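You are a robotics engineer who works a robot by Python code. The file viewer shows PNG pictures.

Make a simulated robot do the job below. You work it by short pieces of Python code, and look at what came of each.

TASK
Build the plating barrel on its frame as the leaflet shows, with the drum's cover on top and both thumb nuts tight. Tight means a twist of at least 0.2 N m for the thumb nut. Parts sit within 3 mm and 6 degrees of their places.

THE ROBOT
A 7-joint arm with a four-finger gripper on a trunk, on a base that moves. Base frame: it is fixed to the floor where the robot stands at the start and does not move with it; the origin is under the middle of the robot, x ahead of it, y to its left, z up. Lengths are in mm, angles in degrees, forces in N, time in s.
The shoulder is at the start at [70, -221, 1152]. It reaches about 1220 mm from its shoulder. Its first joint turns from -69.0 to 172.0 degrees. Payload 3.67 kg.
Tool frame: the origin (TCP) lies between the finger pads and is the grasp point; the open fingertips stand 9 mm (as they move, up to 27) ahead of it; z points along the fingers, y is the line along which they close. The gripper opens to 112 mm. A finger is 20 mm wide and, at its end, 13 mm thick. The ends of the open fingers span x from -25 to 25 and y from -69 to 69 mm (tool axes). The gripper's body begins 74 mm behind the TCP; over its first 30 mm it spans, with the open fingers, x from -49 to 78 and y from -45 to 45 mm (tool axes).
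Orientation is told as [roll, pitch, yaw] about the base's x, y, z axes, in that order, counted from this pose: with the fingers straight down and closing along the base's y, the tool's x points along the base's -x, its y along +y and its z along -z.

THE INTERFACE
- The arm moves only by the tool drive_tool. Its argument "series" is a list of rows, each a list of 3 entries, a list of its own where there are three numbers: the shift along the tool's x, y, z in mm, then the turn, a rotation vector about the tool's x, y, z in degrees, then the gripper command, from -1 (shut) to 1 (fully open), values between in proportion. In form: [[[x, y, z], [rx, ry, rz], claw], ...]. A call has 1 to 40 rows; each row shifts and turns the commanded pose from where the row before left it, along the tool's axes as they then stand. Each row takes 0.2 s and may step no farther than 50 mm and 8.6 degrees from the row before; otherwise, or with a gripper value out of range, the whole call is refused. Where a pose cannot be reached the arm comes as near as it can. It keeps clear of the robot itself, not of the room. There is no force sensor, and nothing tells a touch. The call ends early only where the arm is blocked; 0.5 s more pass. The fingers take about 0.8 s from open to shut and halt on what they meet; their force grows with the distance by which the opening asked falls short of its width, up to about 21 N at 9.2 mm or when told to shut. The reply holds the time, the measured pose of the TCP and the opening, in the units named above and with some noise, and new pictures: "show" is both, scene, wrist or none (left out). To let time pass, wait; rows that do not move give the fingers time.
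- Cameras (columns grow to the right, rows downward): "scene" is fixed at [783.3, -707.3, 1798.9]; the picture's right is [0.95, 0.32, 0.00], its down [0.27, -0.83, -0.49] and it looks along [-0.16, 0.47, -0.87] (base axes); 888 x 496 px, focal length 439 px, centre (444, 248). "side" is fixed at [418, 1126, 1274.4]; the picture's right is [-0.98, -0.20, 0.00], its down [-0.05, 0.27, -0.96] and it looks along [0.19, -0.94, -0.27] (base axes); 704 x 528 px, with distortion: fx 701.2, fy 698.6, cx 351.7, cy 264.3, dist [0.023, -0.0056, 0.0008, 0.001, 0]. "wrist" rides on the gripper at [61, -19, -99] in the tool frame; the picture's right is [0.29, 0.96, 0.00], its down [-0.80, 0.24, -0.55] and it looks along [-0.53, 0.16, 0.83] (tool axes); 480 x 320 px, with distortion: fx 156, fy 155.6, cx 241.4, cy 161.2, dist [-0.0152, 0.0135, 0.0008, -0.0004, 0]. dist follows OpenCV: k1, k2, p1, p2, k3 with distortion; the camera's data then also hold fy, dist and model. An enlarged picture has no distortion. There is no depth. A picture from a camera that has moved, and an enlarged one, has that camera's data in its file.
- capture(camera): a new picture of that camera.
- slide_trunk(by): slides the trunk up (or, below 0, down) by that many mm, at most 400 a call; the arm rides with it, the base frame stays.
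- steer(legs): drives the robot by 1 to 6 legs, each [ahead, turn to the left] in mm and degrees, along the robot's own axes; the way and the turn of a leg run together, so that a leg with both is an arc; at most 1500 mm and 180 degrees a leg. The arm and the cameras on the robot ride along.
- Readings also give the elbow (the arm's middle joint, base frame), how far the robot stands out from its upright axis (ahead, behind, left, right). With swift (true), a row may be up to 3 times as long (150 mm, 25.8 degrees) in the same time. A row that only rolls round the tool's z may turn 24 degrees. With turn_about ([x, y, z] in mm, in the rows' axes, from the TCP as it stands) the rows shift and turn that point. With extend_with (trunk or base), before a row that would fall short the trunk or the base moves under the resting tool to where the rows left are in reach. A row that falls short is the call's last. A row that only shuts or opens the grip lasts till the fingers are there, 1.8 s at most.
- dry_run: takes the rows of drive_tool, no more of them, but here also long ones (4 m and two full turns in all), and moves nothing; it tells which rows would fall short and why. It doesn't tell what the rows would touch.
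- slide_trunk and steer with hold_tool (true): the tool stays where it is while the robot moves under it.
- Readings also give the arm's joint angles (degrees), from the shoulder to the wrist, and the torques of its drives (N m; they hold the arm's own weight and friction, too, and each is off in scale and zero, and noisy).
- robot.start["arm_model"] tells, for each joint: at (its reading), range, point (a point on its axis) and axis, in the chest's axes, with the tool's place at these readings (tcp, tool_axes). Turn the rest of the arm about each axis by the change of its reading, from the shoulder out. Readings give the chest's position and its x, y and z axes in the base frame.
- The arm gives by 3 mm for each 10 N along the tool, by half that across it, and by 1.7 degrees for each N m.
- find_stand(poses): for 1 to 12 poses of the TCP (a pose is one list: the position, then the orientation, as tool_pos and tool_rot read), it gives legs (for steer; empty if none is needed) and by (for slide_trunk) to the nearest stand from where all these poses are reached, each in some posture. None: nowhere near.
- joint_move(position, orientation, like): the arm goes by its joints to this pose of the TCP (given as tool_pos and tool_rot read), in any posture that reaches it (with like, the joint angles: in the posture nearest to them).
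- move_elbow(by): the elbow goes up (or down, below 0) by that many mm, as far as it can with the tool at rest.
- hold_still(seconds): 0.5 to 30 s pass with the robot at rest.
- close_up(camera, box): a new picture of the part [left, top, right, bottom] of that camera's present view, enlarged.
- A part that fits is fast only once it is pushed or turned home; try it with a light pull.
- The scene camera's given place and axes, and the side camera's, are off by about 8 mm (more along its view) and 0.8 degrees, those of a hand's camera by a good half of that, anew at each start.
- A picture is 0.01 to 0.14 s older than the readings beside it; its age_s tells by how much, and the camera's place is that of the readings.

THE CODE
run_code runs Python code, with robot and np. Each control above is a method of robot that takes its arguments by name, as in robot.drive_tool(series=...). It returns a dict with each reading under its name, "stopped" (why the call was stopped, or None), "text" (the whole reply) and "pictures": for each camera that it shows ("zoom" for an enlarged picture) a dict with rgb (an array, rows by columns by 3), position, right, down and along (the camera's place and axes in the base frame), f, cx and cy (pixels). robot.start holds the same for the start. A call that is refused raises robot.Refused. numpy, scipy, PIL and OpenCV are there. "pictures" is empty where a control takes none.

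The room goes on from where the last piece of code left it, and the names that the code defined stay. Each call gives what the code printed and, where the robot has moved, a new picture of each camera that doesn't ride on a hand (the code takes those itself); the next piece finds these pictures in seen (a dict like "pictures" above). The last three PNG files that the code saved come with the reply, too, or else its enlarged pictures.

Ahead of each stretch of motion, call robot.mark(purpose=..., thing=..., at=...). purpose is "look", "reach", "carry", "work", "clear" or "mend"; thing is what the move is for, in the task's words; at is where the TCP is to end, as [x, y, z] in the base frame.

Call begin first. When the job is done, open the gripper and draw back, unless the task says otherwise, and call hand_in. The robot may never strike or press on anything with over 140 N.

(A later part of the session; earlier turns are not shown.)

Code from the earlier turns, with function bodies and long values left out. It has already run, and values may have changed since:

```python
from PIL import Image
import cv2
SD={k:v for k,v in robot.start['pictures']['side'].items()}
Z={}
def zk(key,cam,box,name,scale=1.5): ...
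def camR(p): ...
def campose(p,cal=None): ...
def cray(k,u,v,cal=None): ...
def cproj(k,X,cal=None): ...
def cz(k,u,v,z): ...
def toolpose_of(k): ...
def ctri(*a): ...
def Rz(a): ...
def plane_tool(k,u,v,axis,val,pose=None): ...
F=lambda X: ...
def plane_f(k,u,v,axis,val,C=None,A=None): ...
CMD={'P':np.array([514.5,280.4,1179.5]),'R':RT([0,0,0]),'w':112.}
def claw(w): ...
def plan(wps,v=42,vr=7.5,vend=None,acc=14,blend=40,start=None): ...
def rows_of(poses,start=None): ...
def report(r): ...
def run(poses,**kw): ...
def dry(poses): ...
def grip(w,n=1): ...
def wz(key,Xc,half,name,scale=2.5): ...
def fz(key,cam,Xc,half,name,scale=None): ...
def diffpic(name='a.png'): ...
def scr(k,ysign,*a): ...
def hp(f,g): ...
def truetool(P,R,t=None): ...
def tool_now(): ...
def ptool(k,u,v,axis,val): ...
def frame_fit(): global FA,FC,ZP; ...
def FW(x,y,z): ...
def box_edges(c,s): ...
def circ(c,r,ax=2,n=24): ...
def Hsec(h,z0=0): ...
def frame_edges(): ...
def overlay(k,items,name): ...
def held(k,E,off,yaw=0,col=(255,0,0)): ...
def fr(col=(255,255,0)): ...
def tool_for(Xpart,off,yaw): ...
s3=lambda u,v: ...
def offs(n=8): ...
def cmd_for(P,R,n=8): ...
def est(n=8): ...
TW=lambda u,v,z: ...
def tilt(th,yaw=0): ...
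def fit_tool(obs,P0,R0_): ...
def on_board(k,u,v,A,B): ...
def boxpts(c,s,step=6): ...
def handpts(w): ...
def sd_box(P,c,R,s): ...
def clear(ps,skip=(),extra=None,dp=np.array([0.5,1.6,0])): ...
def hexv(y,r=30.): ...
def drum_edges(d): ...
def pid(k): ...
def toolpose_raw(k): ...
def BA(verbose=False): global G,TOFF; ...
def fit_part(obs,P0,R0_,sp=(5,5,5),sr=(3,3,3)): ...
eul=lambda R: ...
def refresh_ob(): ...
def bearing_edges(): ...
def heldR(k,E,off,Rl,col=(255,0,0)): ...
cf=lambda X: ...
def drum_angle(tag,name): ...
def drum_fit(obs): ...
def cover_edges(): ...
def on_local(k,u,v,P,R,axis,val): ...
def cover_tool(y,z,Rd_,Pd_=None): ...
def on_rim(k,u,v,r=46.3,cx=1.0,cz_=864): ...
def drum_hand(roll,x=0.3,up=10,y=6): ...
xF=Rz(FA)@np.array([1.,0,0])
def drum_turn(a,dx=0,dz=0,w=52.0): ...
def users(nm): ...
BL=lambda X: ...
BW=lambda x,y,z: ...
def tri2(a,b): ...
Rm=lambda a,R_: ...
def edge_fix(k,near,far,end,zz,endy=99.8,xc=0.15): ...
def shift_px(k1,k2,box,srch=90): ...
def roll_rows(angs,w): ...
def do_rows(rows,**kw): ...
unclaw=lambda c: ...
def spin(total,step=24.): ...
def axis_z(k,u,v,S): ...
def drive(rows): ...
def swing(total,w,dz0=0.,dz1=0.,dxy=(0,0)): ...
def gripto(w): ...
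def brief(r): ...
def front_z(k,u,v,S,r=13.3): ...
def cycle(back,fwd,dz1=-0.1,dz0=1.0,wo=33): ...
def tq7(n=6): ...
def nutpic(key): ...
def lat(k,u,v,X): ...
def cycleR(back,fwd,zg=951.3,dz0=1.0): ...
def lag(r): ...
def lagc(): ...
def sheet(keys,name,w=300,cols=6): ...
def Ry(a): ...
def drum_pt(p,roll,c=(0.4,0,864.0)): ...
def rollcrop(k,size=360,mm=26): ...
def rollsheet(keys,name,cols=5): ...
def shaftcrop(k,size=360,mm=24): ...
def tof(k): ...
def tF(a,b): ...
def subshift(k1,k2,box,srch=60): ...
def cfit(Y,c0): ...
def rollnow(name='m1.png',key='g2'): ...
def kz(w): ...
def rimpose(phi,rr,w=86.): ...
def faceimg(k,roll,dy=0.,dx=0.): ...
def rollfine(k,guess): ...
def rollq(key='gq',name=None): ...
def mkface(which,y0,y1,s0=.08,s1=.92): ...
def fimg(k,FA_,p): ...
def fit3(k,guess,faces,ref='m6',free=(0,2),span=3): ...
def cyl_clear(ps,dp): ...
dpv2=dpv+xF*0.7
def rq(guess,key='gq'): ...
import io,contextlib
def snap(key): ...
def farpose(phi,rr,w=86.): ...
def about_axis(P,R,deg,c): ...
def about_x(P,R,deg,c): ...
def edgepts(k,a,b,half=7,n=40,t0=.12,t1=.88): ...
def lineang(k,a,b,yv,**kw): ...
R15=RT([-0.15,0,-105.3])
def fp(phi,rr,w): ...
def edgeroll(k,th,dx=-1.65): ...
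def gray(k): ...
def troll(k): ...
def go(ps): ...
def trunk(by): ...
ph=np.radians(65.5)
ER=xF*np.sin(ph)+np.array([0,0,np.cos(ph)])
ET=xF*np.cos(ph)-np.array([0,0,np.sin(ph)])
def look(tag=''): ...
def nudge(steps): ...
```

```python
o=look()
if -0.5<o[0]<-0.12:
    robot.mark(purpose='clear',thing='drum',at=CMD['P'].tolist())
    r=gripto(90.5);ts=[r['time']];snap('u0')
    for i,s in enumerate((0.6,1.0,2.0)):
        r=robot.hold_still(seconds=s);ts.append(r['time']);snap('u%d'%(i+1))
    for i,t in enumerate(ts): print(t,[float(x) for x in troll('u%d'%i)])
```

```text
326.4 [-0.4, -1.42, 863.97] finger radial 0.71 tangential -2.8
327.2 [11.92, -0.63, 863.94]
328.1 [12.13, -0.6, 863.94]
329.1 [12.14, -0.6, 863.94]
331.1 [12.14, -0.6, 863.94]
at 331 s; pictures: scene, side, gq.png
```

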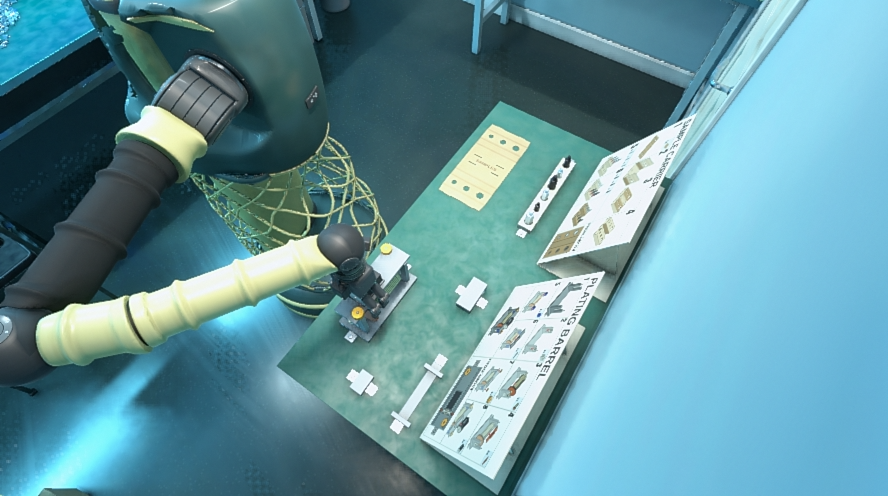

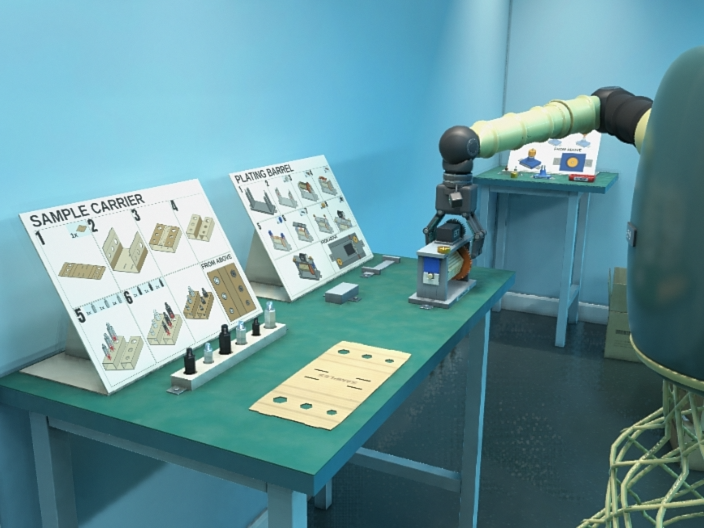

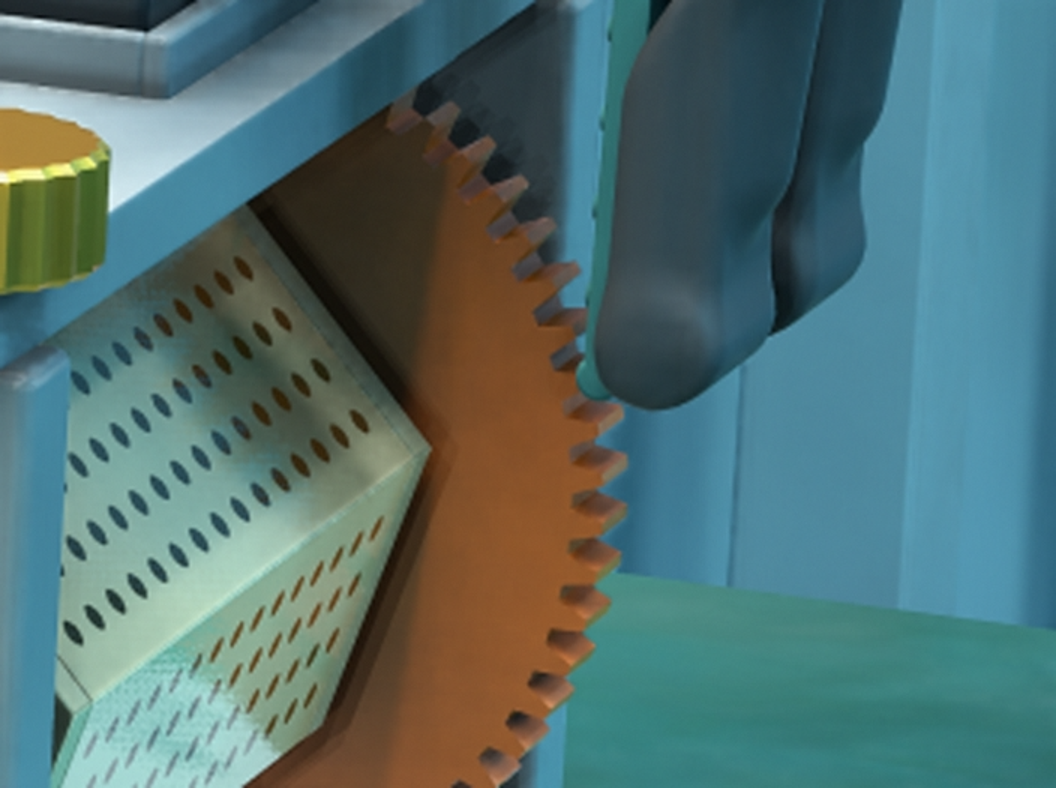

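```python
def npose(phi,rr,w=86.):
    p=rimpose(phi,rr,w);return (p[0]-xF*0.75,R15,w)
a0=npose(54.2,46.0)
ps=[(CMD['P']*.5+a0[0]*.5+[0,0,1.5],R15,90.5),(a0[0]+[0,0,0.5],R15,86.),a0,npose(54.6,44.3),npose(55,43.3),npose(58.5,43.2),npose(62,43.2),npose(64.8,43.2)]
print([F(p[0]) for p in ps],F(CMD['P']));print(cyl_clear(ps,dpv2));clear(ps,dp=dpv2,skip=('gearF','pinion','pinion2'))
robot.mark(purpose='mend',thing='drum',at=ps[-1][0].tolist())
r=go(ps)
ph=np.radians(65);ER=-xF*np.sin(ph)+np.array([0,0,np.cos(ph)]);ET=-xF*np.cos(ph)-np.array([0,0,np.sin(ph)])
for i in range(3):
    r=robot.hold_still(seconds=0.7);snap('v%d'%i);print(r['time'],[float(x) for x in troll('v%d'%i)])
```

```text
[array([ -1.17, -38.25, 909.62]), array([  5.02, -38.25, 911.97]), array([  5.02, -38.25, 911.47]), array([  6.21, -38.25, 910.22]), array([  6.86, -38.25, 909.4 ]), array([  5.49, -38.25, 907.13]), array([  4.18, -38.25, 904.84]), array([  3.24, -38.25, 902.96])] [ -7.35 -38.25 904.77]
[(np.float64(13.1), np.float64(11.3), np.float64(11.1)), (np.float64(8.5), np.float64(5.0), np.float64(15.0)), (np.float64(8.2), np.float64(4.7), np.float64(14.7)), (np.float64(6.5), np.float64(2.9), np.float64(15.1)), (np.float64(5.5), np.float64(1.9), np.float64(15.3)), (np.float64(5.3), np.float64(1.7), np.float64(13.1)), (np.float64(5.3), np.float64(1.6), np.float64(10.9)), (np.float64(5.4), np.float64(1.5), np.float64(9.3))]
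clear {'postsR': (8.4, 4), 'studR': (23.5, 0), 'drumF': (6.2, 4), 'coverF': (20.8, 4), 'handleF': (29.8, 4), 'motor': (8.6, 7), 'bridgeF': (5.5, 4), 'rimF': (14.0, 4), 'nutR': (9.2, 0)}
333.7 [11.94, -0.43, 863.95]
334.4 [11.94, -0.43, 863.95]
335.1 [11.94, -0.43, 863.95]
at 335 s; pictures: scene, side, gq.png
```

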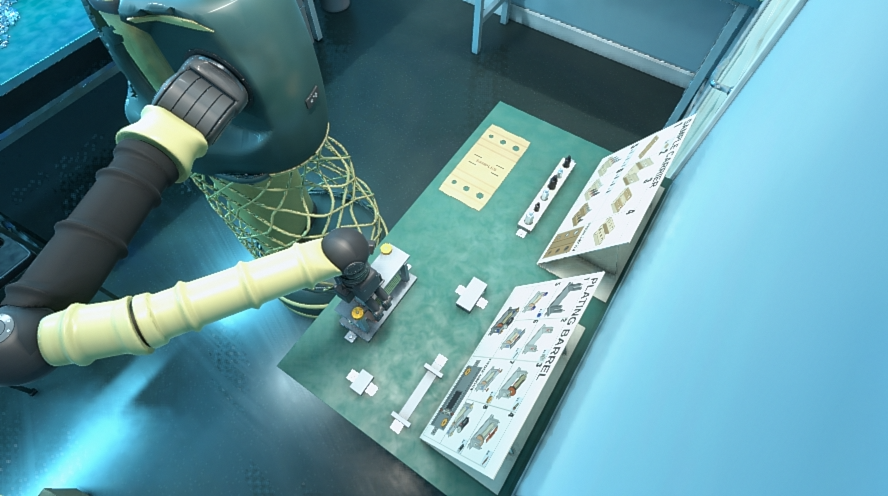

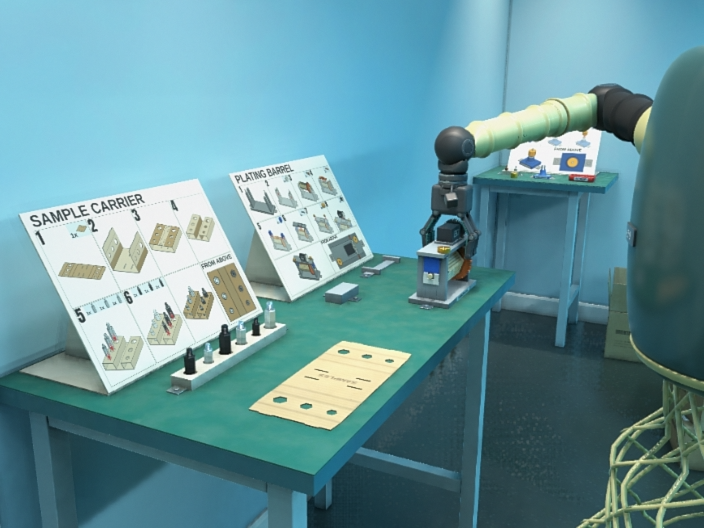

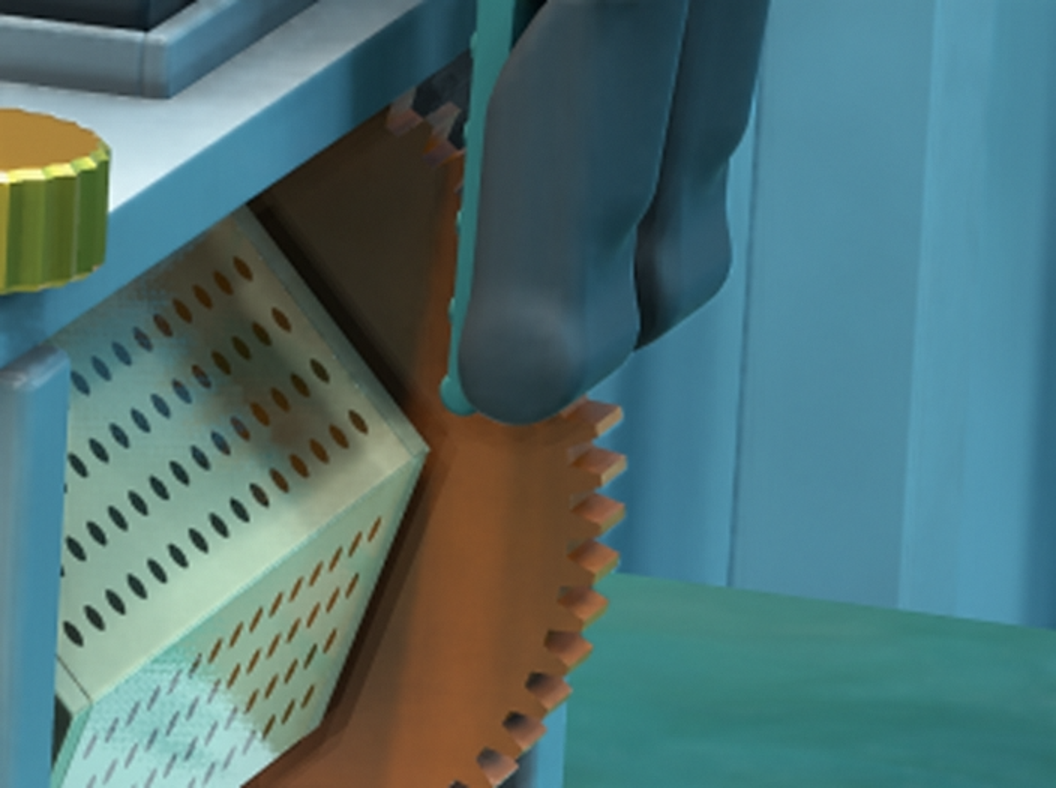

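```python
ps=[npose(65.0,42.2),npose(68.3,42.2),npose(71.6,42.2),npose(74.8,42.2)]
cc=cyl_clear(ps,dpv2);print(cc);clear(ps,dp=dpv2,skip=('gearF','pinion','pinion2'))
if min(c[0] for c in cc)>1.5:
    robot.mark(purpose='mend',thing='drum',at=ps[-1][0].tolist())
    r=go(ps)
    ph=np.radians(74.8);ER=-xF*np.sin(ph)+np.array([0,0,np.cos(ph)]);ET=-xF*np.cos(ph)-np.array([0,0,np.sin(ph)])
    for i in range(3):
        r=robot.hold_still(seconds=0.7);snap('v%d'%i);print(r['time'],[float(x) for x in troll('v%d'%i)])
    with contextlib.redirect_stdout(io.StringIO()): fz('m24','side',FW(0,-15,925),36,'m3.png',1.8)
    print('motor',subshift('m22','m24',(730,330,830,480),20),'pinion',subshift('m22','m24',(640,140,820,200),20))
```

```text
[(np.float64(4.4), np.float64(0.5), np.float64(9.8)), (np.float64(4.2), np.float64(0.3), np.float64(8.1)), (np.float64(3.5), np.float64(0.2), np.float64(6.6)), (np.float64(2.8), np.float64(0.1), np.float64(5.3))]
clear {'postsR': (9.8, 0), 'studR': (21.8, 3), 'drumF': (8.9, 0), 'coverF': (23.6, 0), 'motor': (7.4, 1), 'bridgeF': (8.3, 0), 'rimF': (16.7, 0), 'nutR': (7.9, 3)}
337.2 [3.98, 0.02, 864.06]
338.2 [3.97, 0.02, 864.06]
339.1 [3.97, 0.03, 864.06]
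motor (0.02, 0.01, 0.989) pinion (-18.27, 11.13, 0.647)
at 339 s; pictures: scene, side, gq.png, m3.png
```

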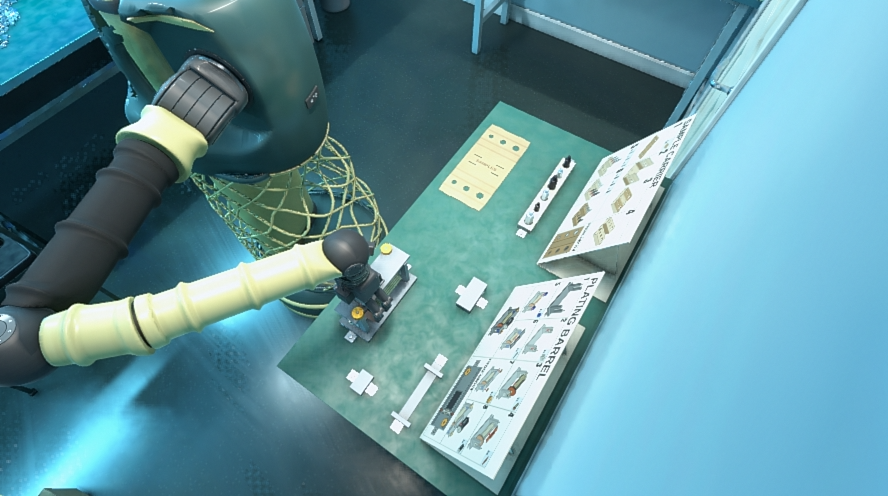

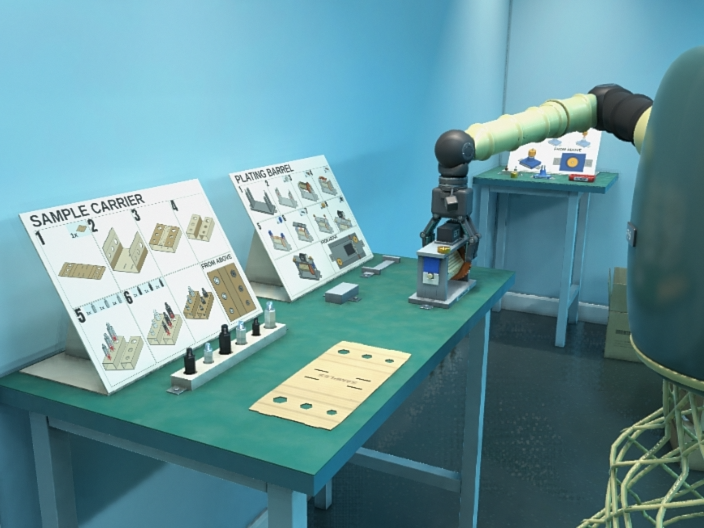

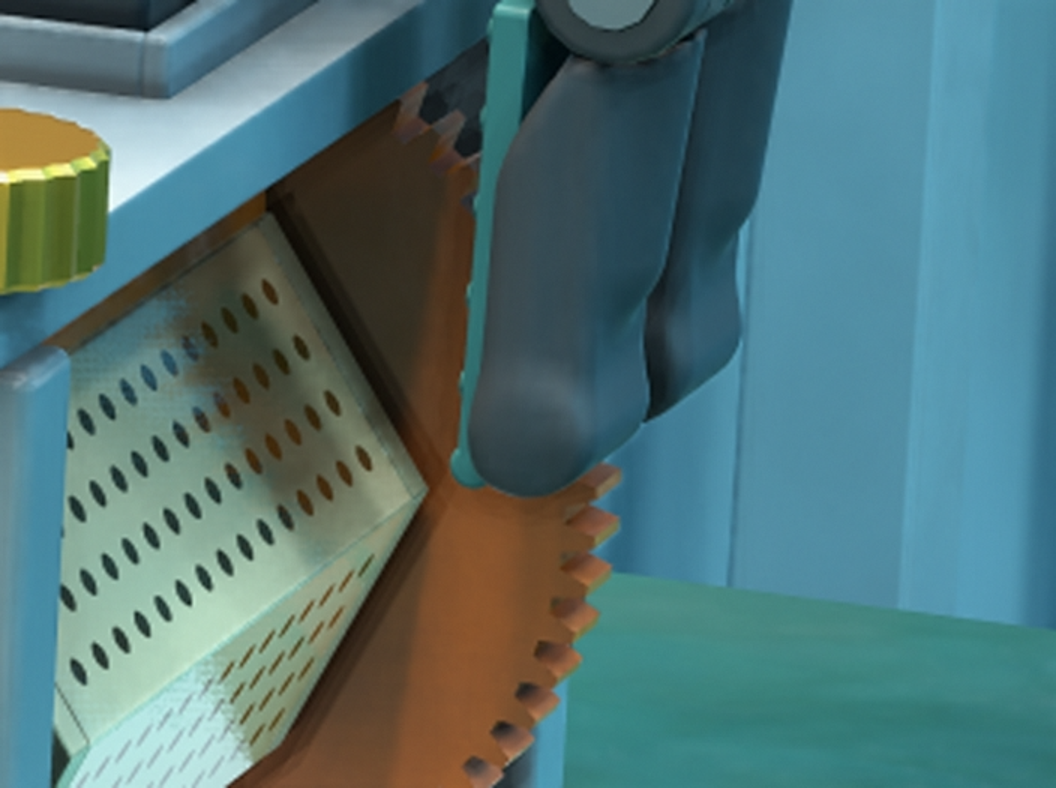

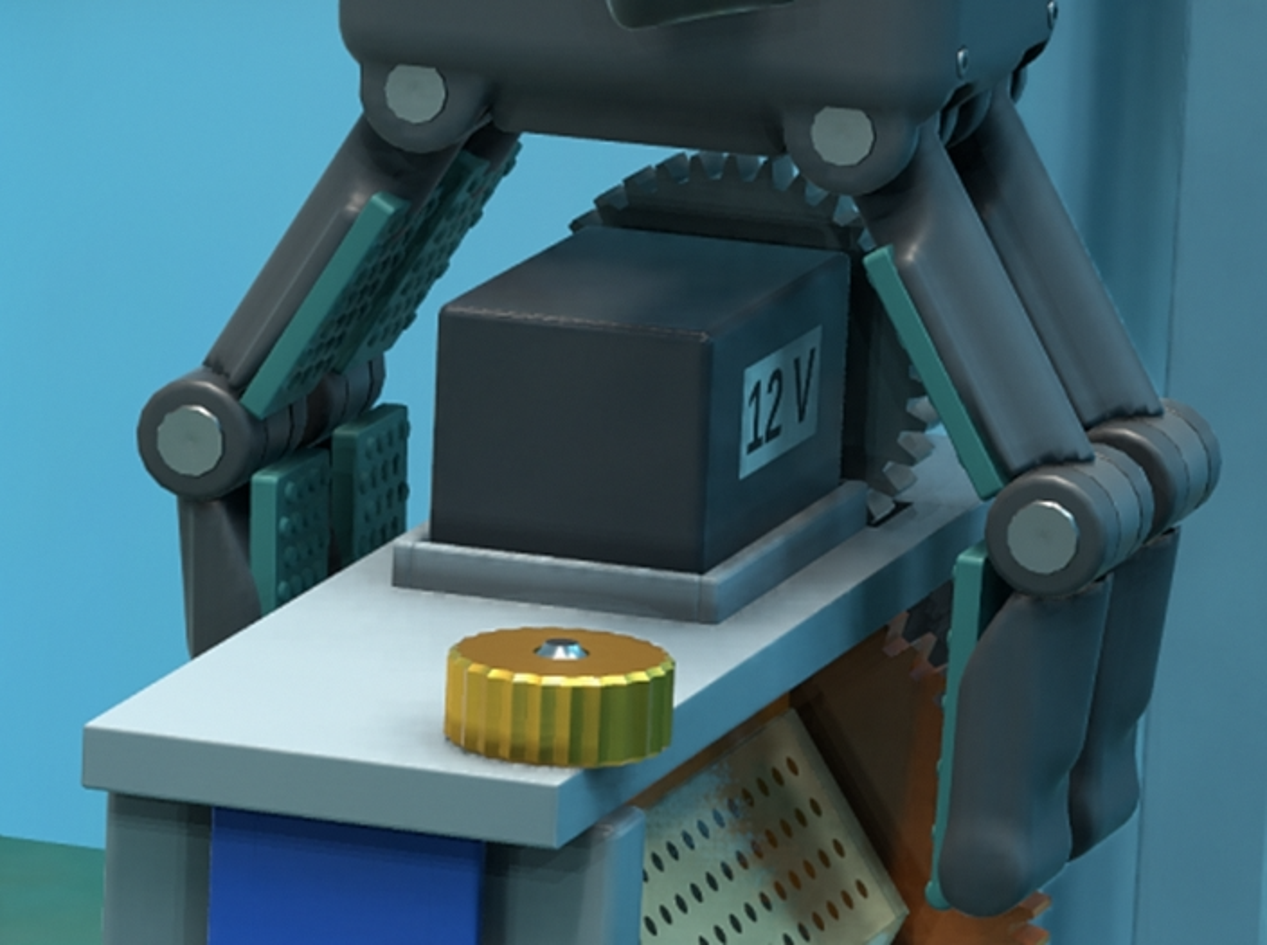

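```python
def look2():
    r2=robot.hold_still(seconds=0.6);snap('q');f=subshift('v2','q',(445,400,590,500),40);o=[float(x) for x in troll('q')]
    fx,fz_=f[0]/10.5,-f[1]/10.5
    print(r2['time'],o,'finger radial',round(fx*np.sin(ph)+fz_*np.cos(ph),2),'tangential',round(fx*np.cos(ph)-fz_*np.sin(ph),2));return o
ph=np.radians(76);ER=-xF*np.sin(ph)+np.array([0,0,np.cos(ph)]);ET=-xF*np.cos(ph)-np.array([0,0,np.sin(ph)])
print(cyl_clear([(CMD['P']+ET*2.1+ER*.2,R15,86.)],dpv2))
robot.mark(purpose='mend',thing='drum',at=(CMD['P']+ET*2.1+ER*.2).tolist())
nudge([(0.1,1.05),(0.1,1.05)]);o=look2();o=look2()
```

```text
[(np.float64(2.5), np.float64(0.2), np.float64(4.1))]
340.4 [0.64, 0.07, 863.96] finger radial -0.11 tangential 2.65
341.0 [0.67, 0.07, 863.96] finger radial -0.11 tangential 2.63
at 341 s; pictures: scene, side, gq.png
```

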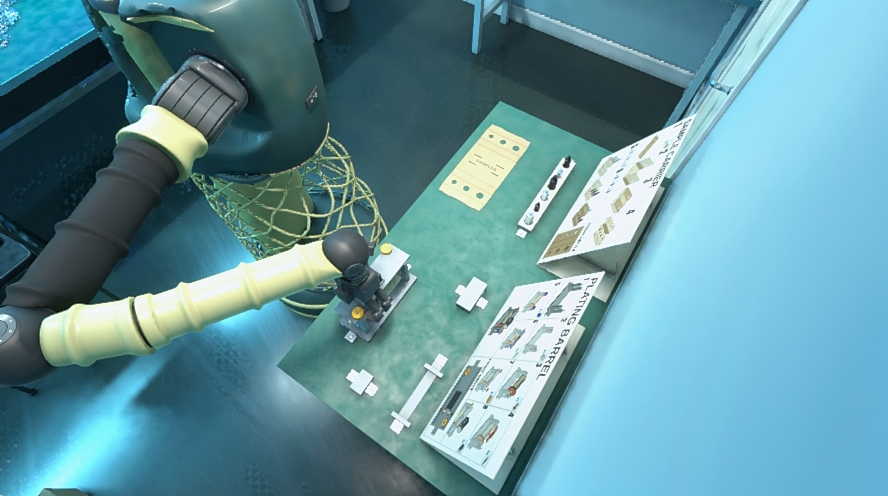

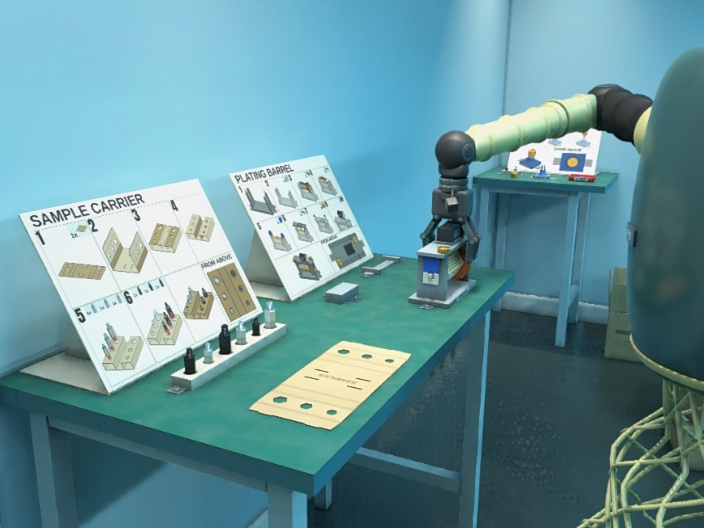

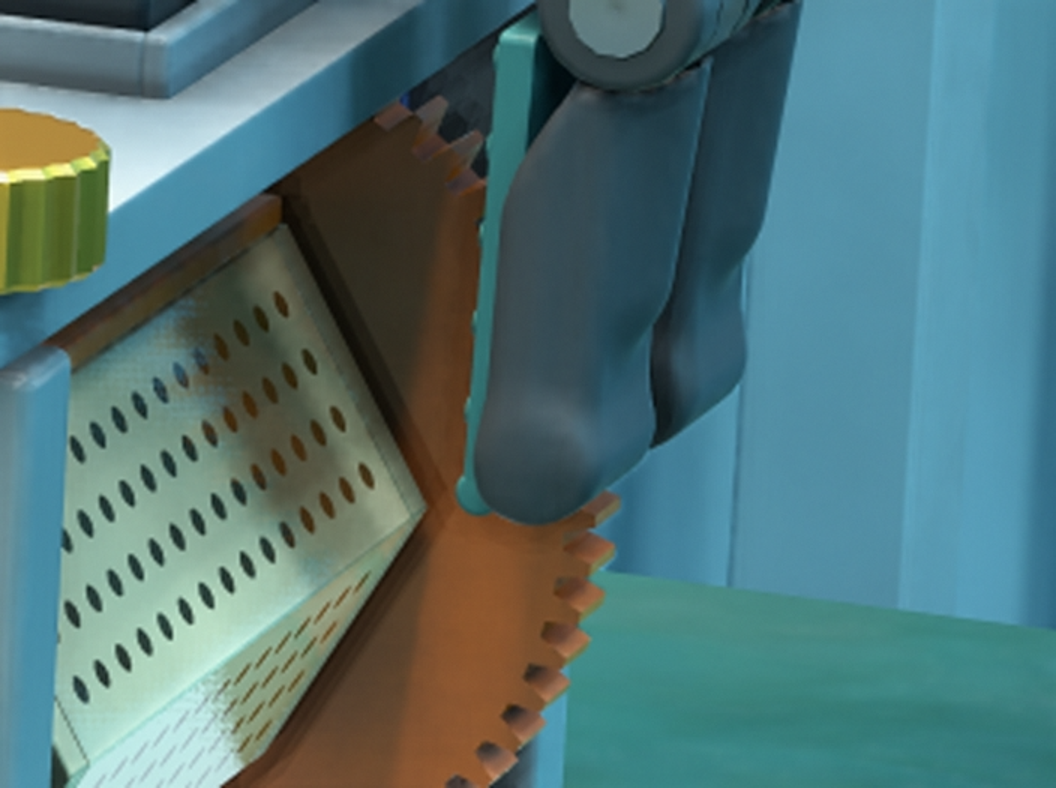

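```python
robot.mark(purpose='clear',thing='drum',at=CMD['P'].tolist())
def zraw(key):
    p=SD;u,v=cproj(p,FW(-38,-50,875))[0];hw=16;hh=16*528/704
    r=robot.close_up(camera='side',box=[u-hw,v-hh,u+hw,v+hh]);return r
t_start=robot.hold_still(seconds=0.5)['time']
r=gripto(89.5);ts=[r['time']];snap('w0')
for i,s in enumerate((0.5,0.5)):
    r=robot.hold_still(seconds=s);ts.append(r['time']);snap('w%d_'%(i+1))
print('open ordered at',t_start)
for k,t in zip(('w0','w1_','w2_'),ts): print(t,[float(x) for x in troll(k)],Z[k]['age_s'])
```

```text
open ordered at 341.5
342.1 [-11.68, -0.7, 863.79] 0.013
342.9 [-11.92, -0.72, 863.8] 0.023
343.4 [-11.92, -0.72, 863.79] 0.033
at 343 s; pictures: scene, side, gq.png
```

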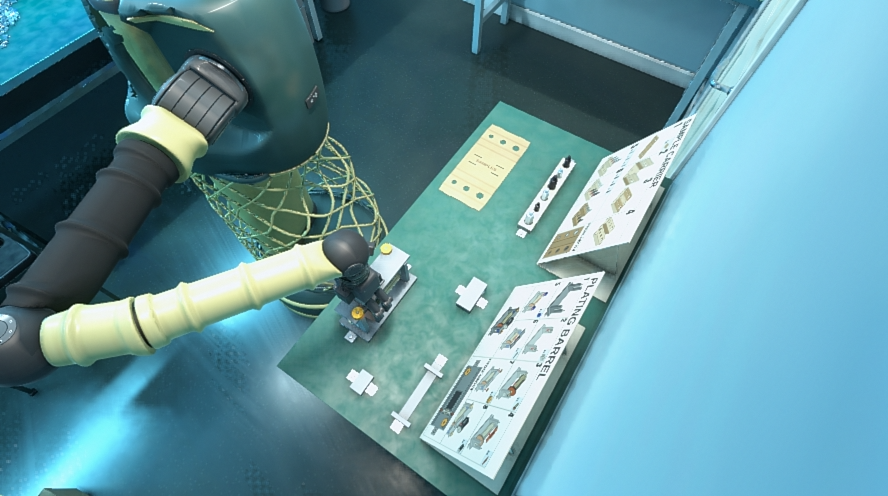

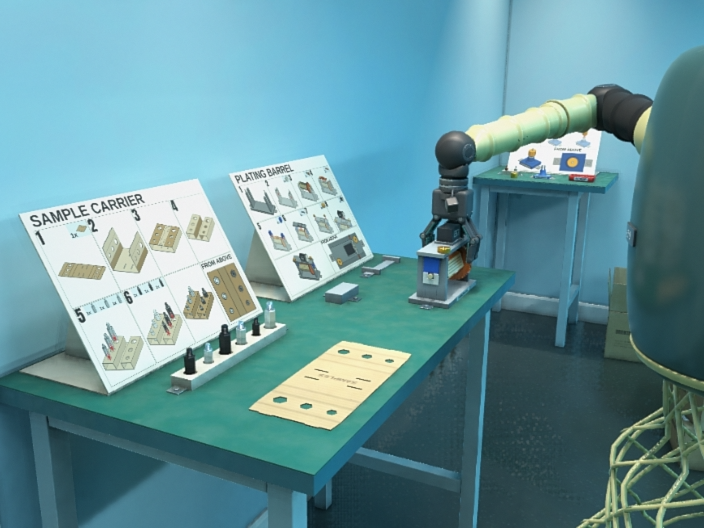

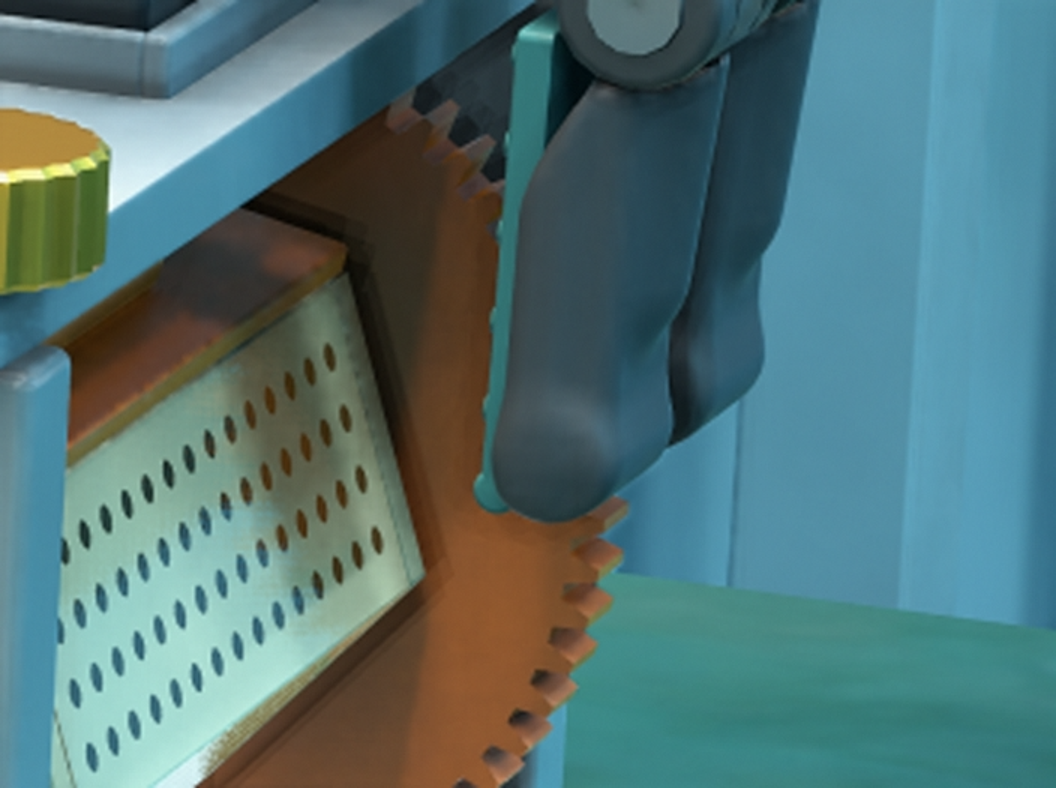

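```python
print([k for k in Z if Z[k].get('cam')!='side'][:80])
ks=[k for k in ('d_sc','g21_sc','w22f','g22_sc','w23','w24','w25','g27_sc','w28') if k in Z]
ims=[cv2.resize(Z[k]['rgb'],(600,400),interpolation=cv2.INTER_AREA) for k in ks]
while len(ims)%3: ims.append(np.zeros_like(ims[0]))
Image.fromarray(np.vstack([np.hstack(ims[i:i+3]) for i in range(0,len(ims),3)])).save('m1.png')
zk('lf','side',[280,225,375,296],'m2.png',2)
zk('lf2','scene',[415,300,555,440],'m3.png',1.5)
```

```text
['fr_sc1', 'fr_sc2', 'k_sc', 'd_sc', 'b_sc', 'm_sc', 'w_sc', 'c_sc', 'w0a', 'w0b', 'w0c', 't_sc', 't_sc2', 'w2_sc', 'ls_sc', 'g_sc', 'w0f', 'w0raw', 'wl_sc', 'w1a', 'g1_sc', 'b1_sc', 'w1b', 'w1c', 'w1f', 'w2a', 'w2b', 'w3a', 'w3b', 'w4a', 'w4b', 'g4_sc', 'w4f', 'w4c', 'w5a', 'g5_sc', 'w6a', 'w7a', 'gap_sc1', 'w8f', 'g8_sc', 'w8a', 'w9f', 'g9_sc', 'w10', 'g10_sc', 'w11', 'g11_sc', 'w12', 'w13', 'g13_sc', 'w14', 'w15', 'w16', 'w17', 'd2_sc', 'g18_sc', 'w19f', 'w20f', 'w21f', 'g21_sc', 'w22f', 'g22_sc', 'c2_sc', 'w23', 'w24', 'w25', 'w26', 'w27', 'g27_sc', 'w28', 'g28_sc', 'w29', 'w30', 'w31', 'w32', 'g32_sc', 'a1', 'a3', 'a5']
lf 10323.4 1060.5 581.7 (1408, 1050)
lf2 2331.75 448.29999999999995 -276.04999999999995 (1332, 744)
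at 343 s; pictures: m1.png, m2.png, m3.png
```

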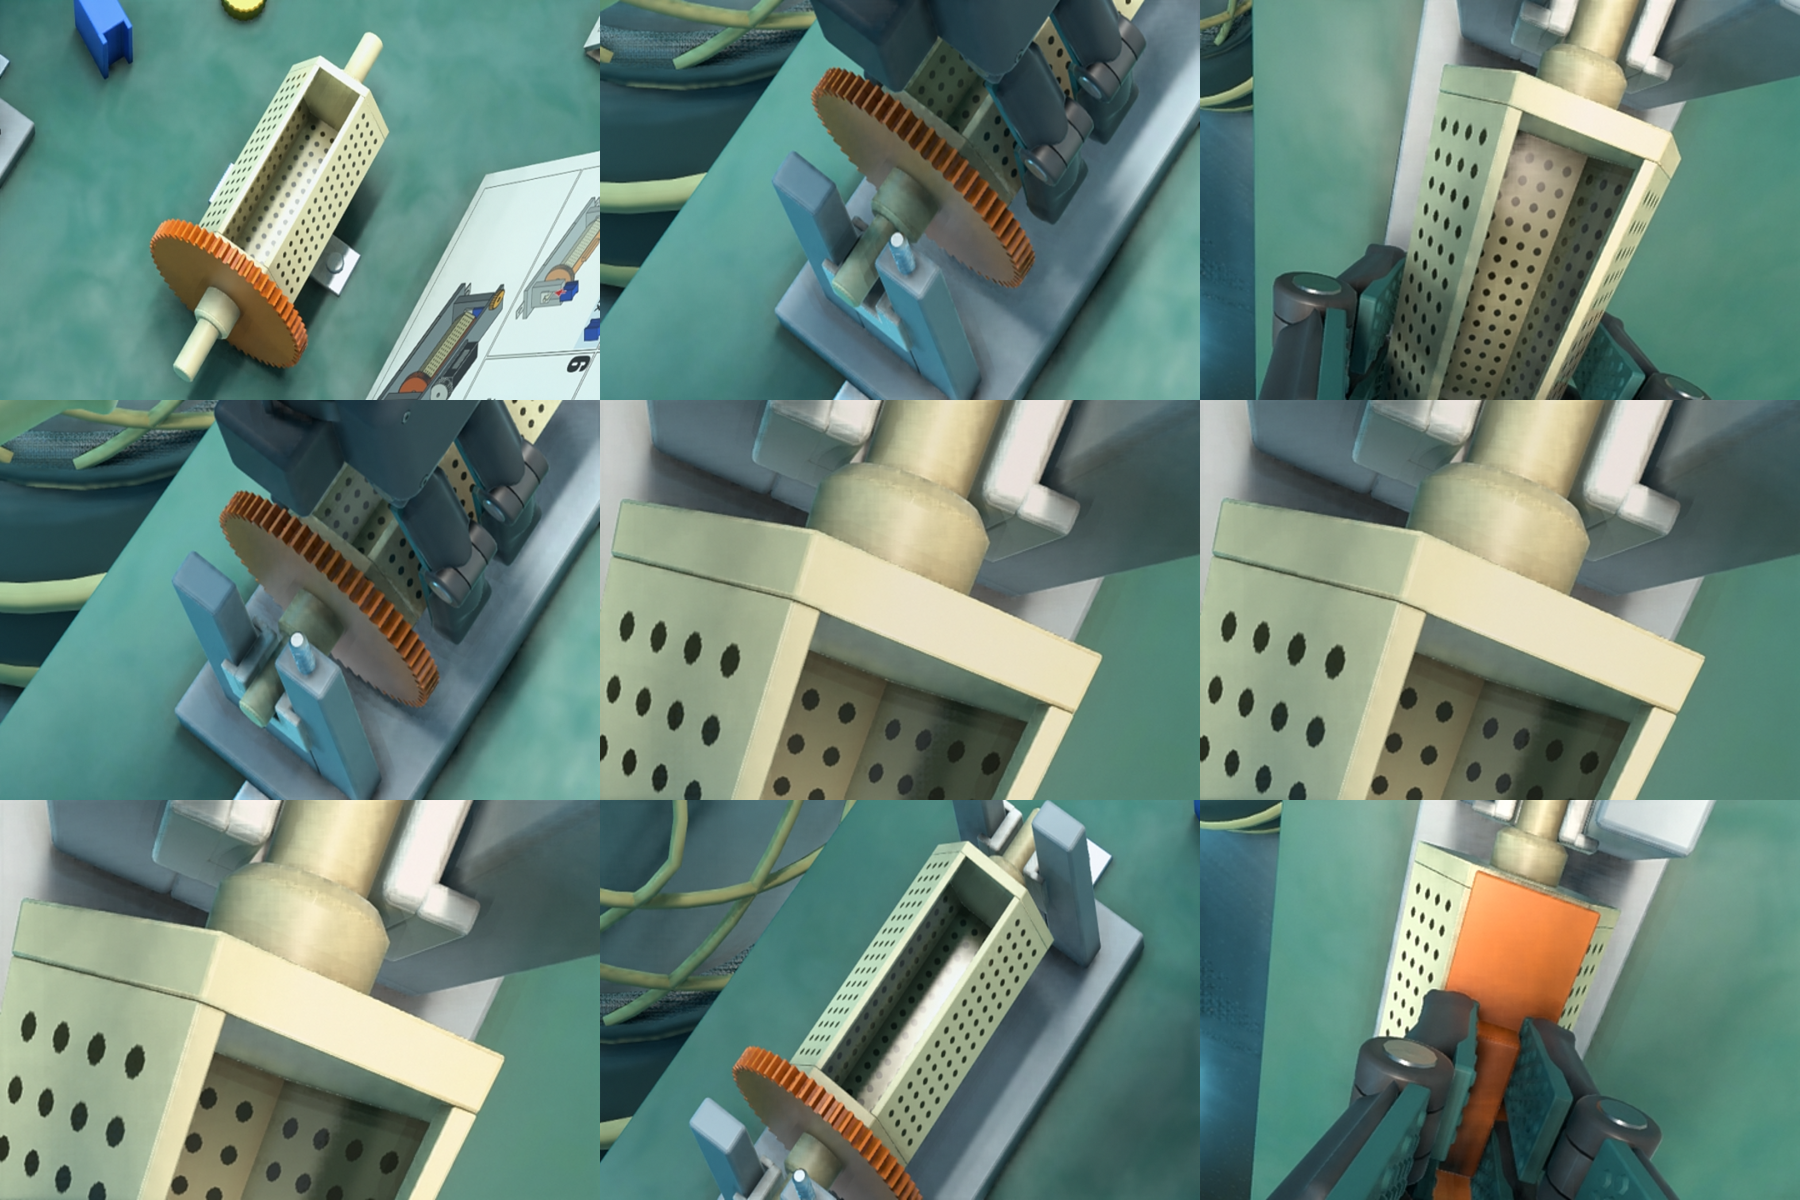

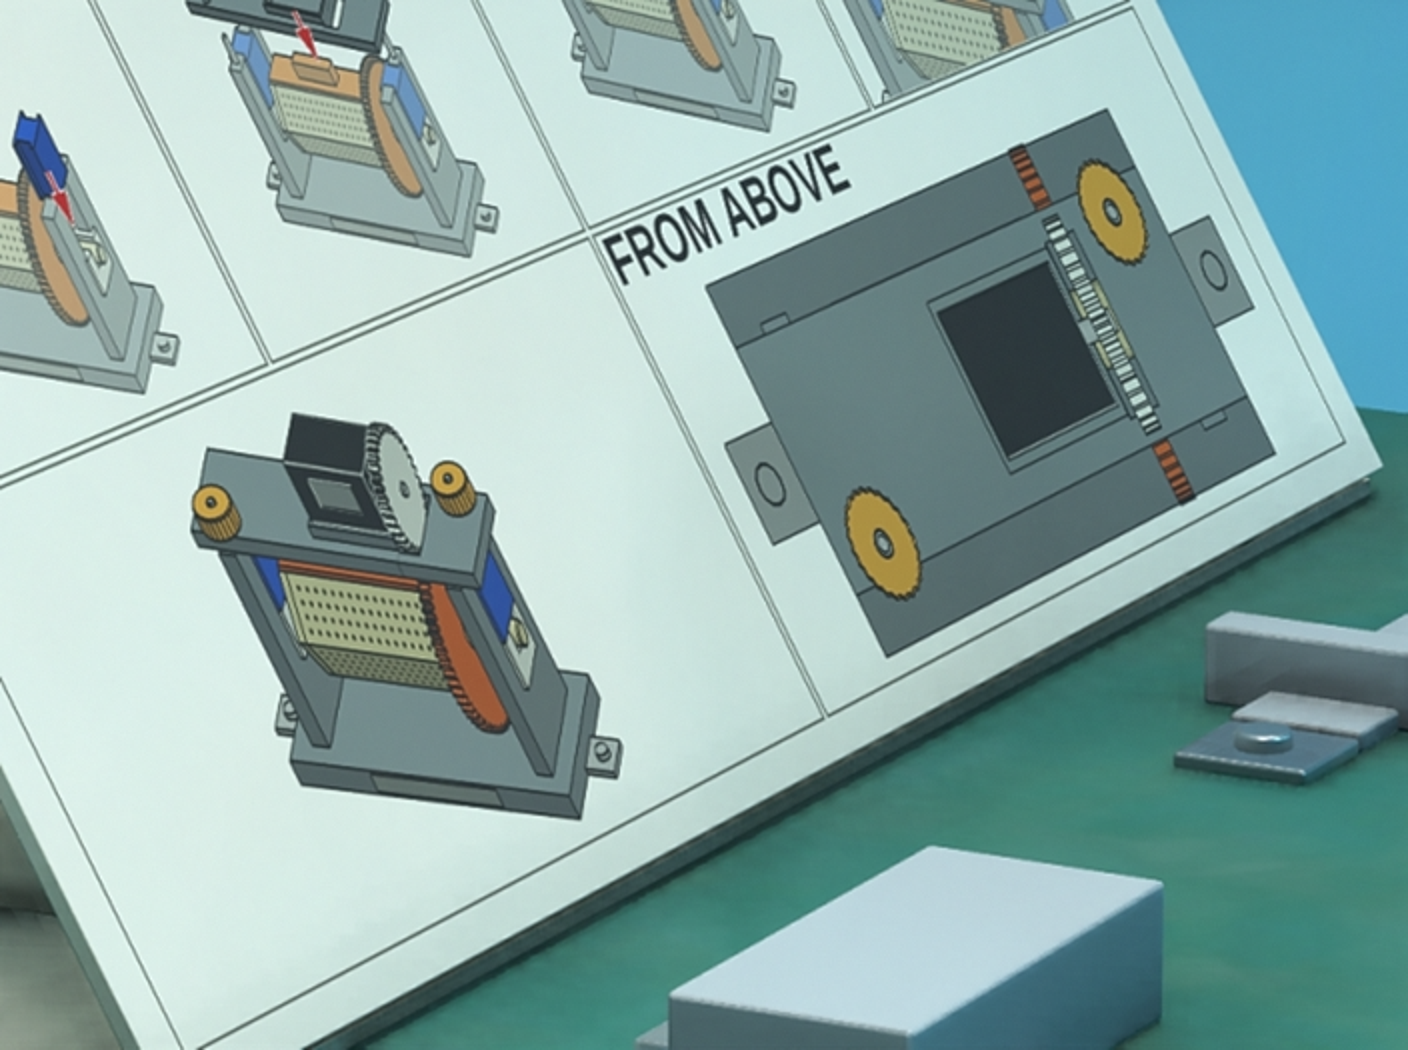

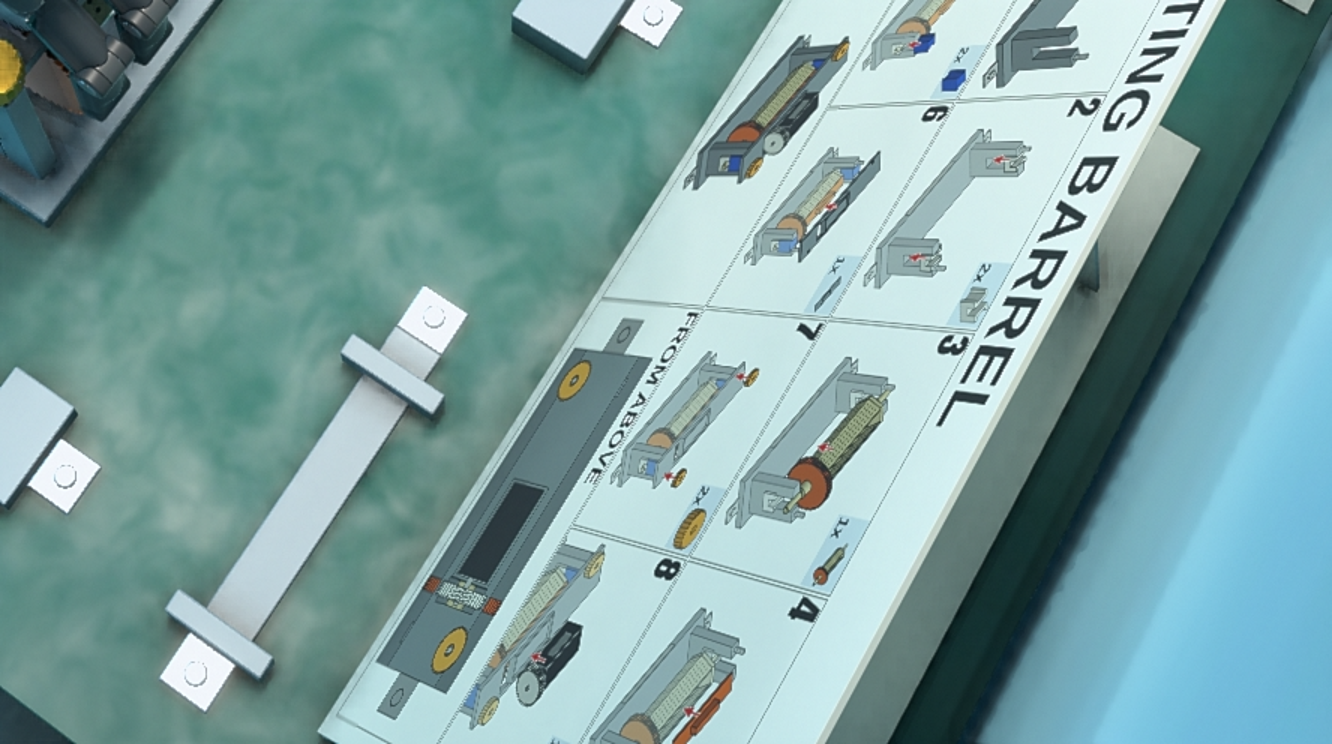

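```python
print(Z['w23']['rgb'].shape,Z['w23']['f'],[ (k,Z[k]['f'],Z[k]['cx'],Z[k]['cy']) for k in ('w23','w24','w25')])
H_,W_=Z['w23']['rgb'].shape[:2];s=W_/600
def bx(x0,y0,x1,y1): return tuple(int(v*s) for v in (x0,y0,x1,y1))
for a,b in (('w23','w24'),('w24','w25')):
    print(a,b,'top corner',subshift(a,b,bx(170,110,250,230),80),'hub',subshift(a,b,bx(230,40,380,100),60),'bearing',subshift(a,b,bx(410,60,490,150),20))
o,_=campose(Z['w23']);print('px/mm at top',Z['w23']['f']/np.linalg.norm(FW(-15,58,889.7)-o))
for k in ('g21_sd','g22_sd','g23_sd','g24_sd'): print(k,tof(k),fit3(k,1.5,[mkface('up',30,55,.15,.9)],span=3,free=(0,1,2)))
```

```text
(800, 1200, 3) 1550.25 [('w23', 1550.25, 174.75, 1562.75), ('w24', 1550.25, 174.75, 1562.75), ('w25', 1550.25, 174.75, 1562.75)]
w23 w24 top corner (11.85, 3.04, 0.992) hub (0.62, -0.49, 0.998) bearing (0.56, -0.73, 0.999)
w24 w25 top corner (-0.42, 0.07, 0.999) hub (-0.47, -0.15, 0.999) bearing (-0.48, 0.05, 0.999)
px/mm at top 17.741124160425912
g21_sd (21, 49.0, np.float64(0.0), 59.6) (array([16.27, 21.36, -8.87]), np.float64(0.2))
g22_sd (22, 50.0, np.float64(0.0), 59.6) (array([ 1.37,  2.82, -1.37]), np.float64(0.69))
g23_sd (23, 50.6, np.float64(0.0), 73.9) (array([ 8.82,  2.09, -0.69]), np.float64(0.86))
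g24_sd (24, 51.4, np.float64(0.0), 73.9) (array([ 1.15,  6.63, -4.17]), np.float64(0.29))
at 343 s; pictures: none, as the robot has not moved
```

```python
P0=CMD['P'].copy();Pe=np.array([440.,-430.,1075.])
wps=[(P0+[0,0,25],None,104,20),(P0+[0,0,105],None,112),(Pe,None,112)]
ps=plan(wps,blend=35)
print(cyl_clear(plan(wps,blend=35,v=5,acc=2)[:22:2],dpv2));clear(ps,dp=dpv2,skip=('gearF','pinion','pinion2'));dry(ps)
robot.mark(purpose='clear',thing='plating barrel',at=Pe.tolist())
r=run(ps)
r=robot.hold_still(seconds=3.0);snap('fin');print(troll('fin'))
fz('f1','side',FW(0,10,885),55,'m1.png',1.8)
fz('f2','scene',FW(0,0,890),75,'m2.png',1.5)
wz('f3',FW(0,0,916),110,'m3.png',2.5)
```

```text
[(np.float64(4.5), np.float64(3.4), np.float64(7.2)), (np.float64(11.6), np.float64(10.8), np.float64(14.3)), (np.float64(22.1), np.float64(23.5), np.float64(26.5)), (np.float64(22.7), np.float64(31.0), np.float64(33.7)), (np.float64(23.2), np.float64(39.0), np.float64(41.5)), (np.float64(23.8), np.float64(47.6), np.float64(49.8)), (np.float64(26.0), np.float64(56.5), np.float64(58.5)), (np.float64(30.0), np.float64(65.7), np.float64(67.4)), (np.float64(35.9), np.float64(75.1), np.float64(76.1)), (np.float64(42.0), np.float64(84.7), np.float64(84.4)), (np.float64(47.2), np.float64(94.4), np.float64(92.4))]
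clear {'postsR': (16.4, 0), 'studR': (27.9, 0), 'drumF': (17.4, 0), 'motor': (14.9, 0), 'bridgeF': (16.8, 0), 'rimF': (25.3, 0), 'nutR': (14.2, 0)}
8 rows; every row is in reach
t 345.3 stopped None | cmd [ 440. -430. 1075.] [  -0.15    0.   -105.3 ] 112.0
  read [440.3, -429.9, 1072.9] [0.1, 0.1, -104.9] open 111.7 | by cam [ 439.04 -429.92 1075.2 ] [   0.18    0.06 -105.05]
  q [156.5, 91.1, 45.1, 135.6, 105.0, 105.6, -27.9] tq [14.74, -30.42, 15.67, -4.18, 0.31, 0.19, 0.09] elbow [100.2, -740.7, 1156.4] chest [-0.4, -0.4, 1151.9]
(np.float64(-11.93), np.float64(-0.73), np.float64(863.81))
f1 8048.5199999999995 -412.52000000000004 556.6 (1267, 945)
f2 3896.25 1287.85 39.25 (1332, 744)
f3 848.5 336.0 880.5 (1200, 800)
at 348 s; pictures: scene, side, m1.png, m2.png, m3.png
```

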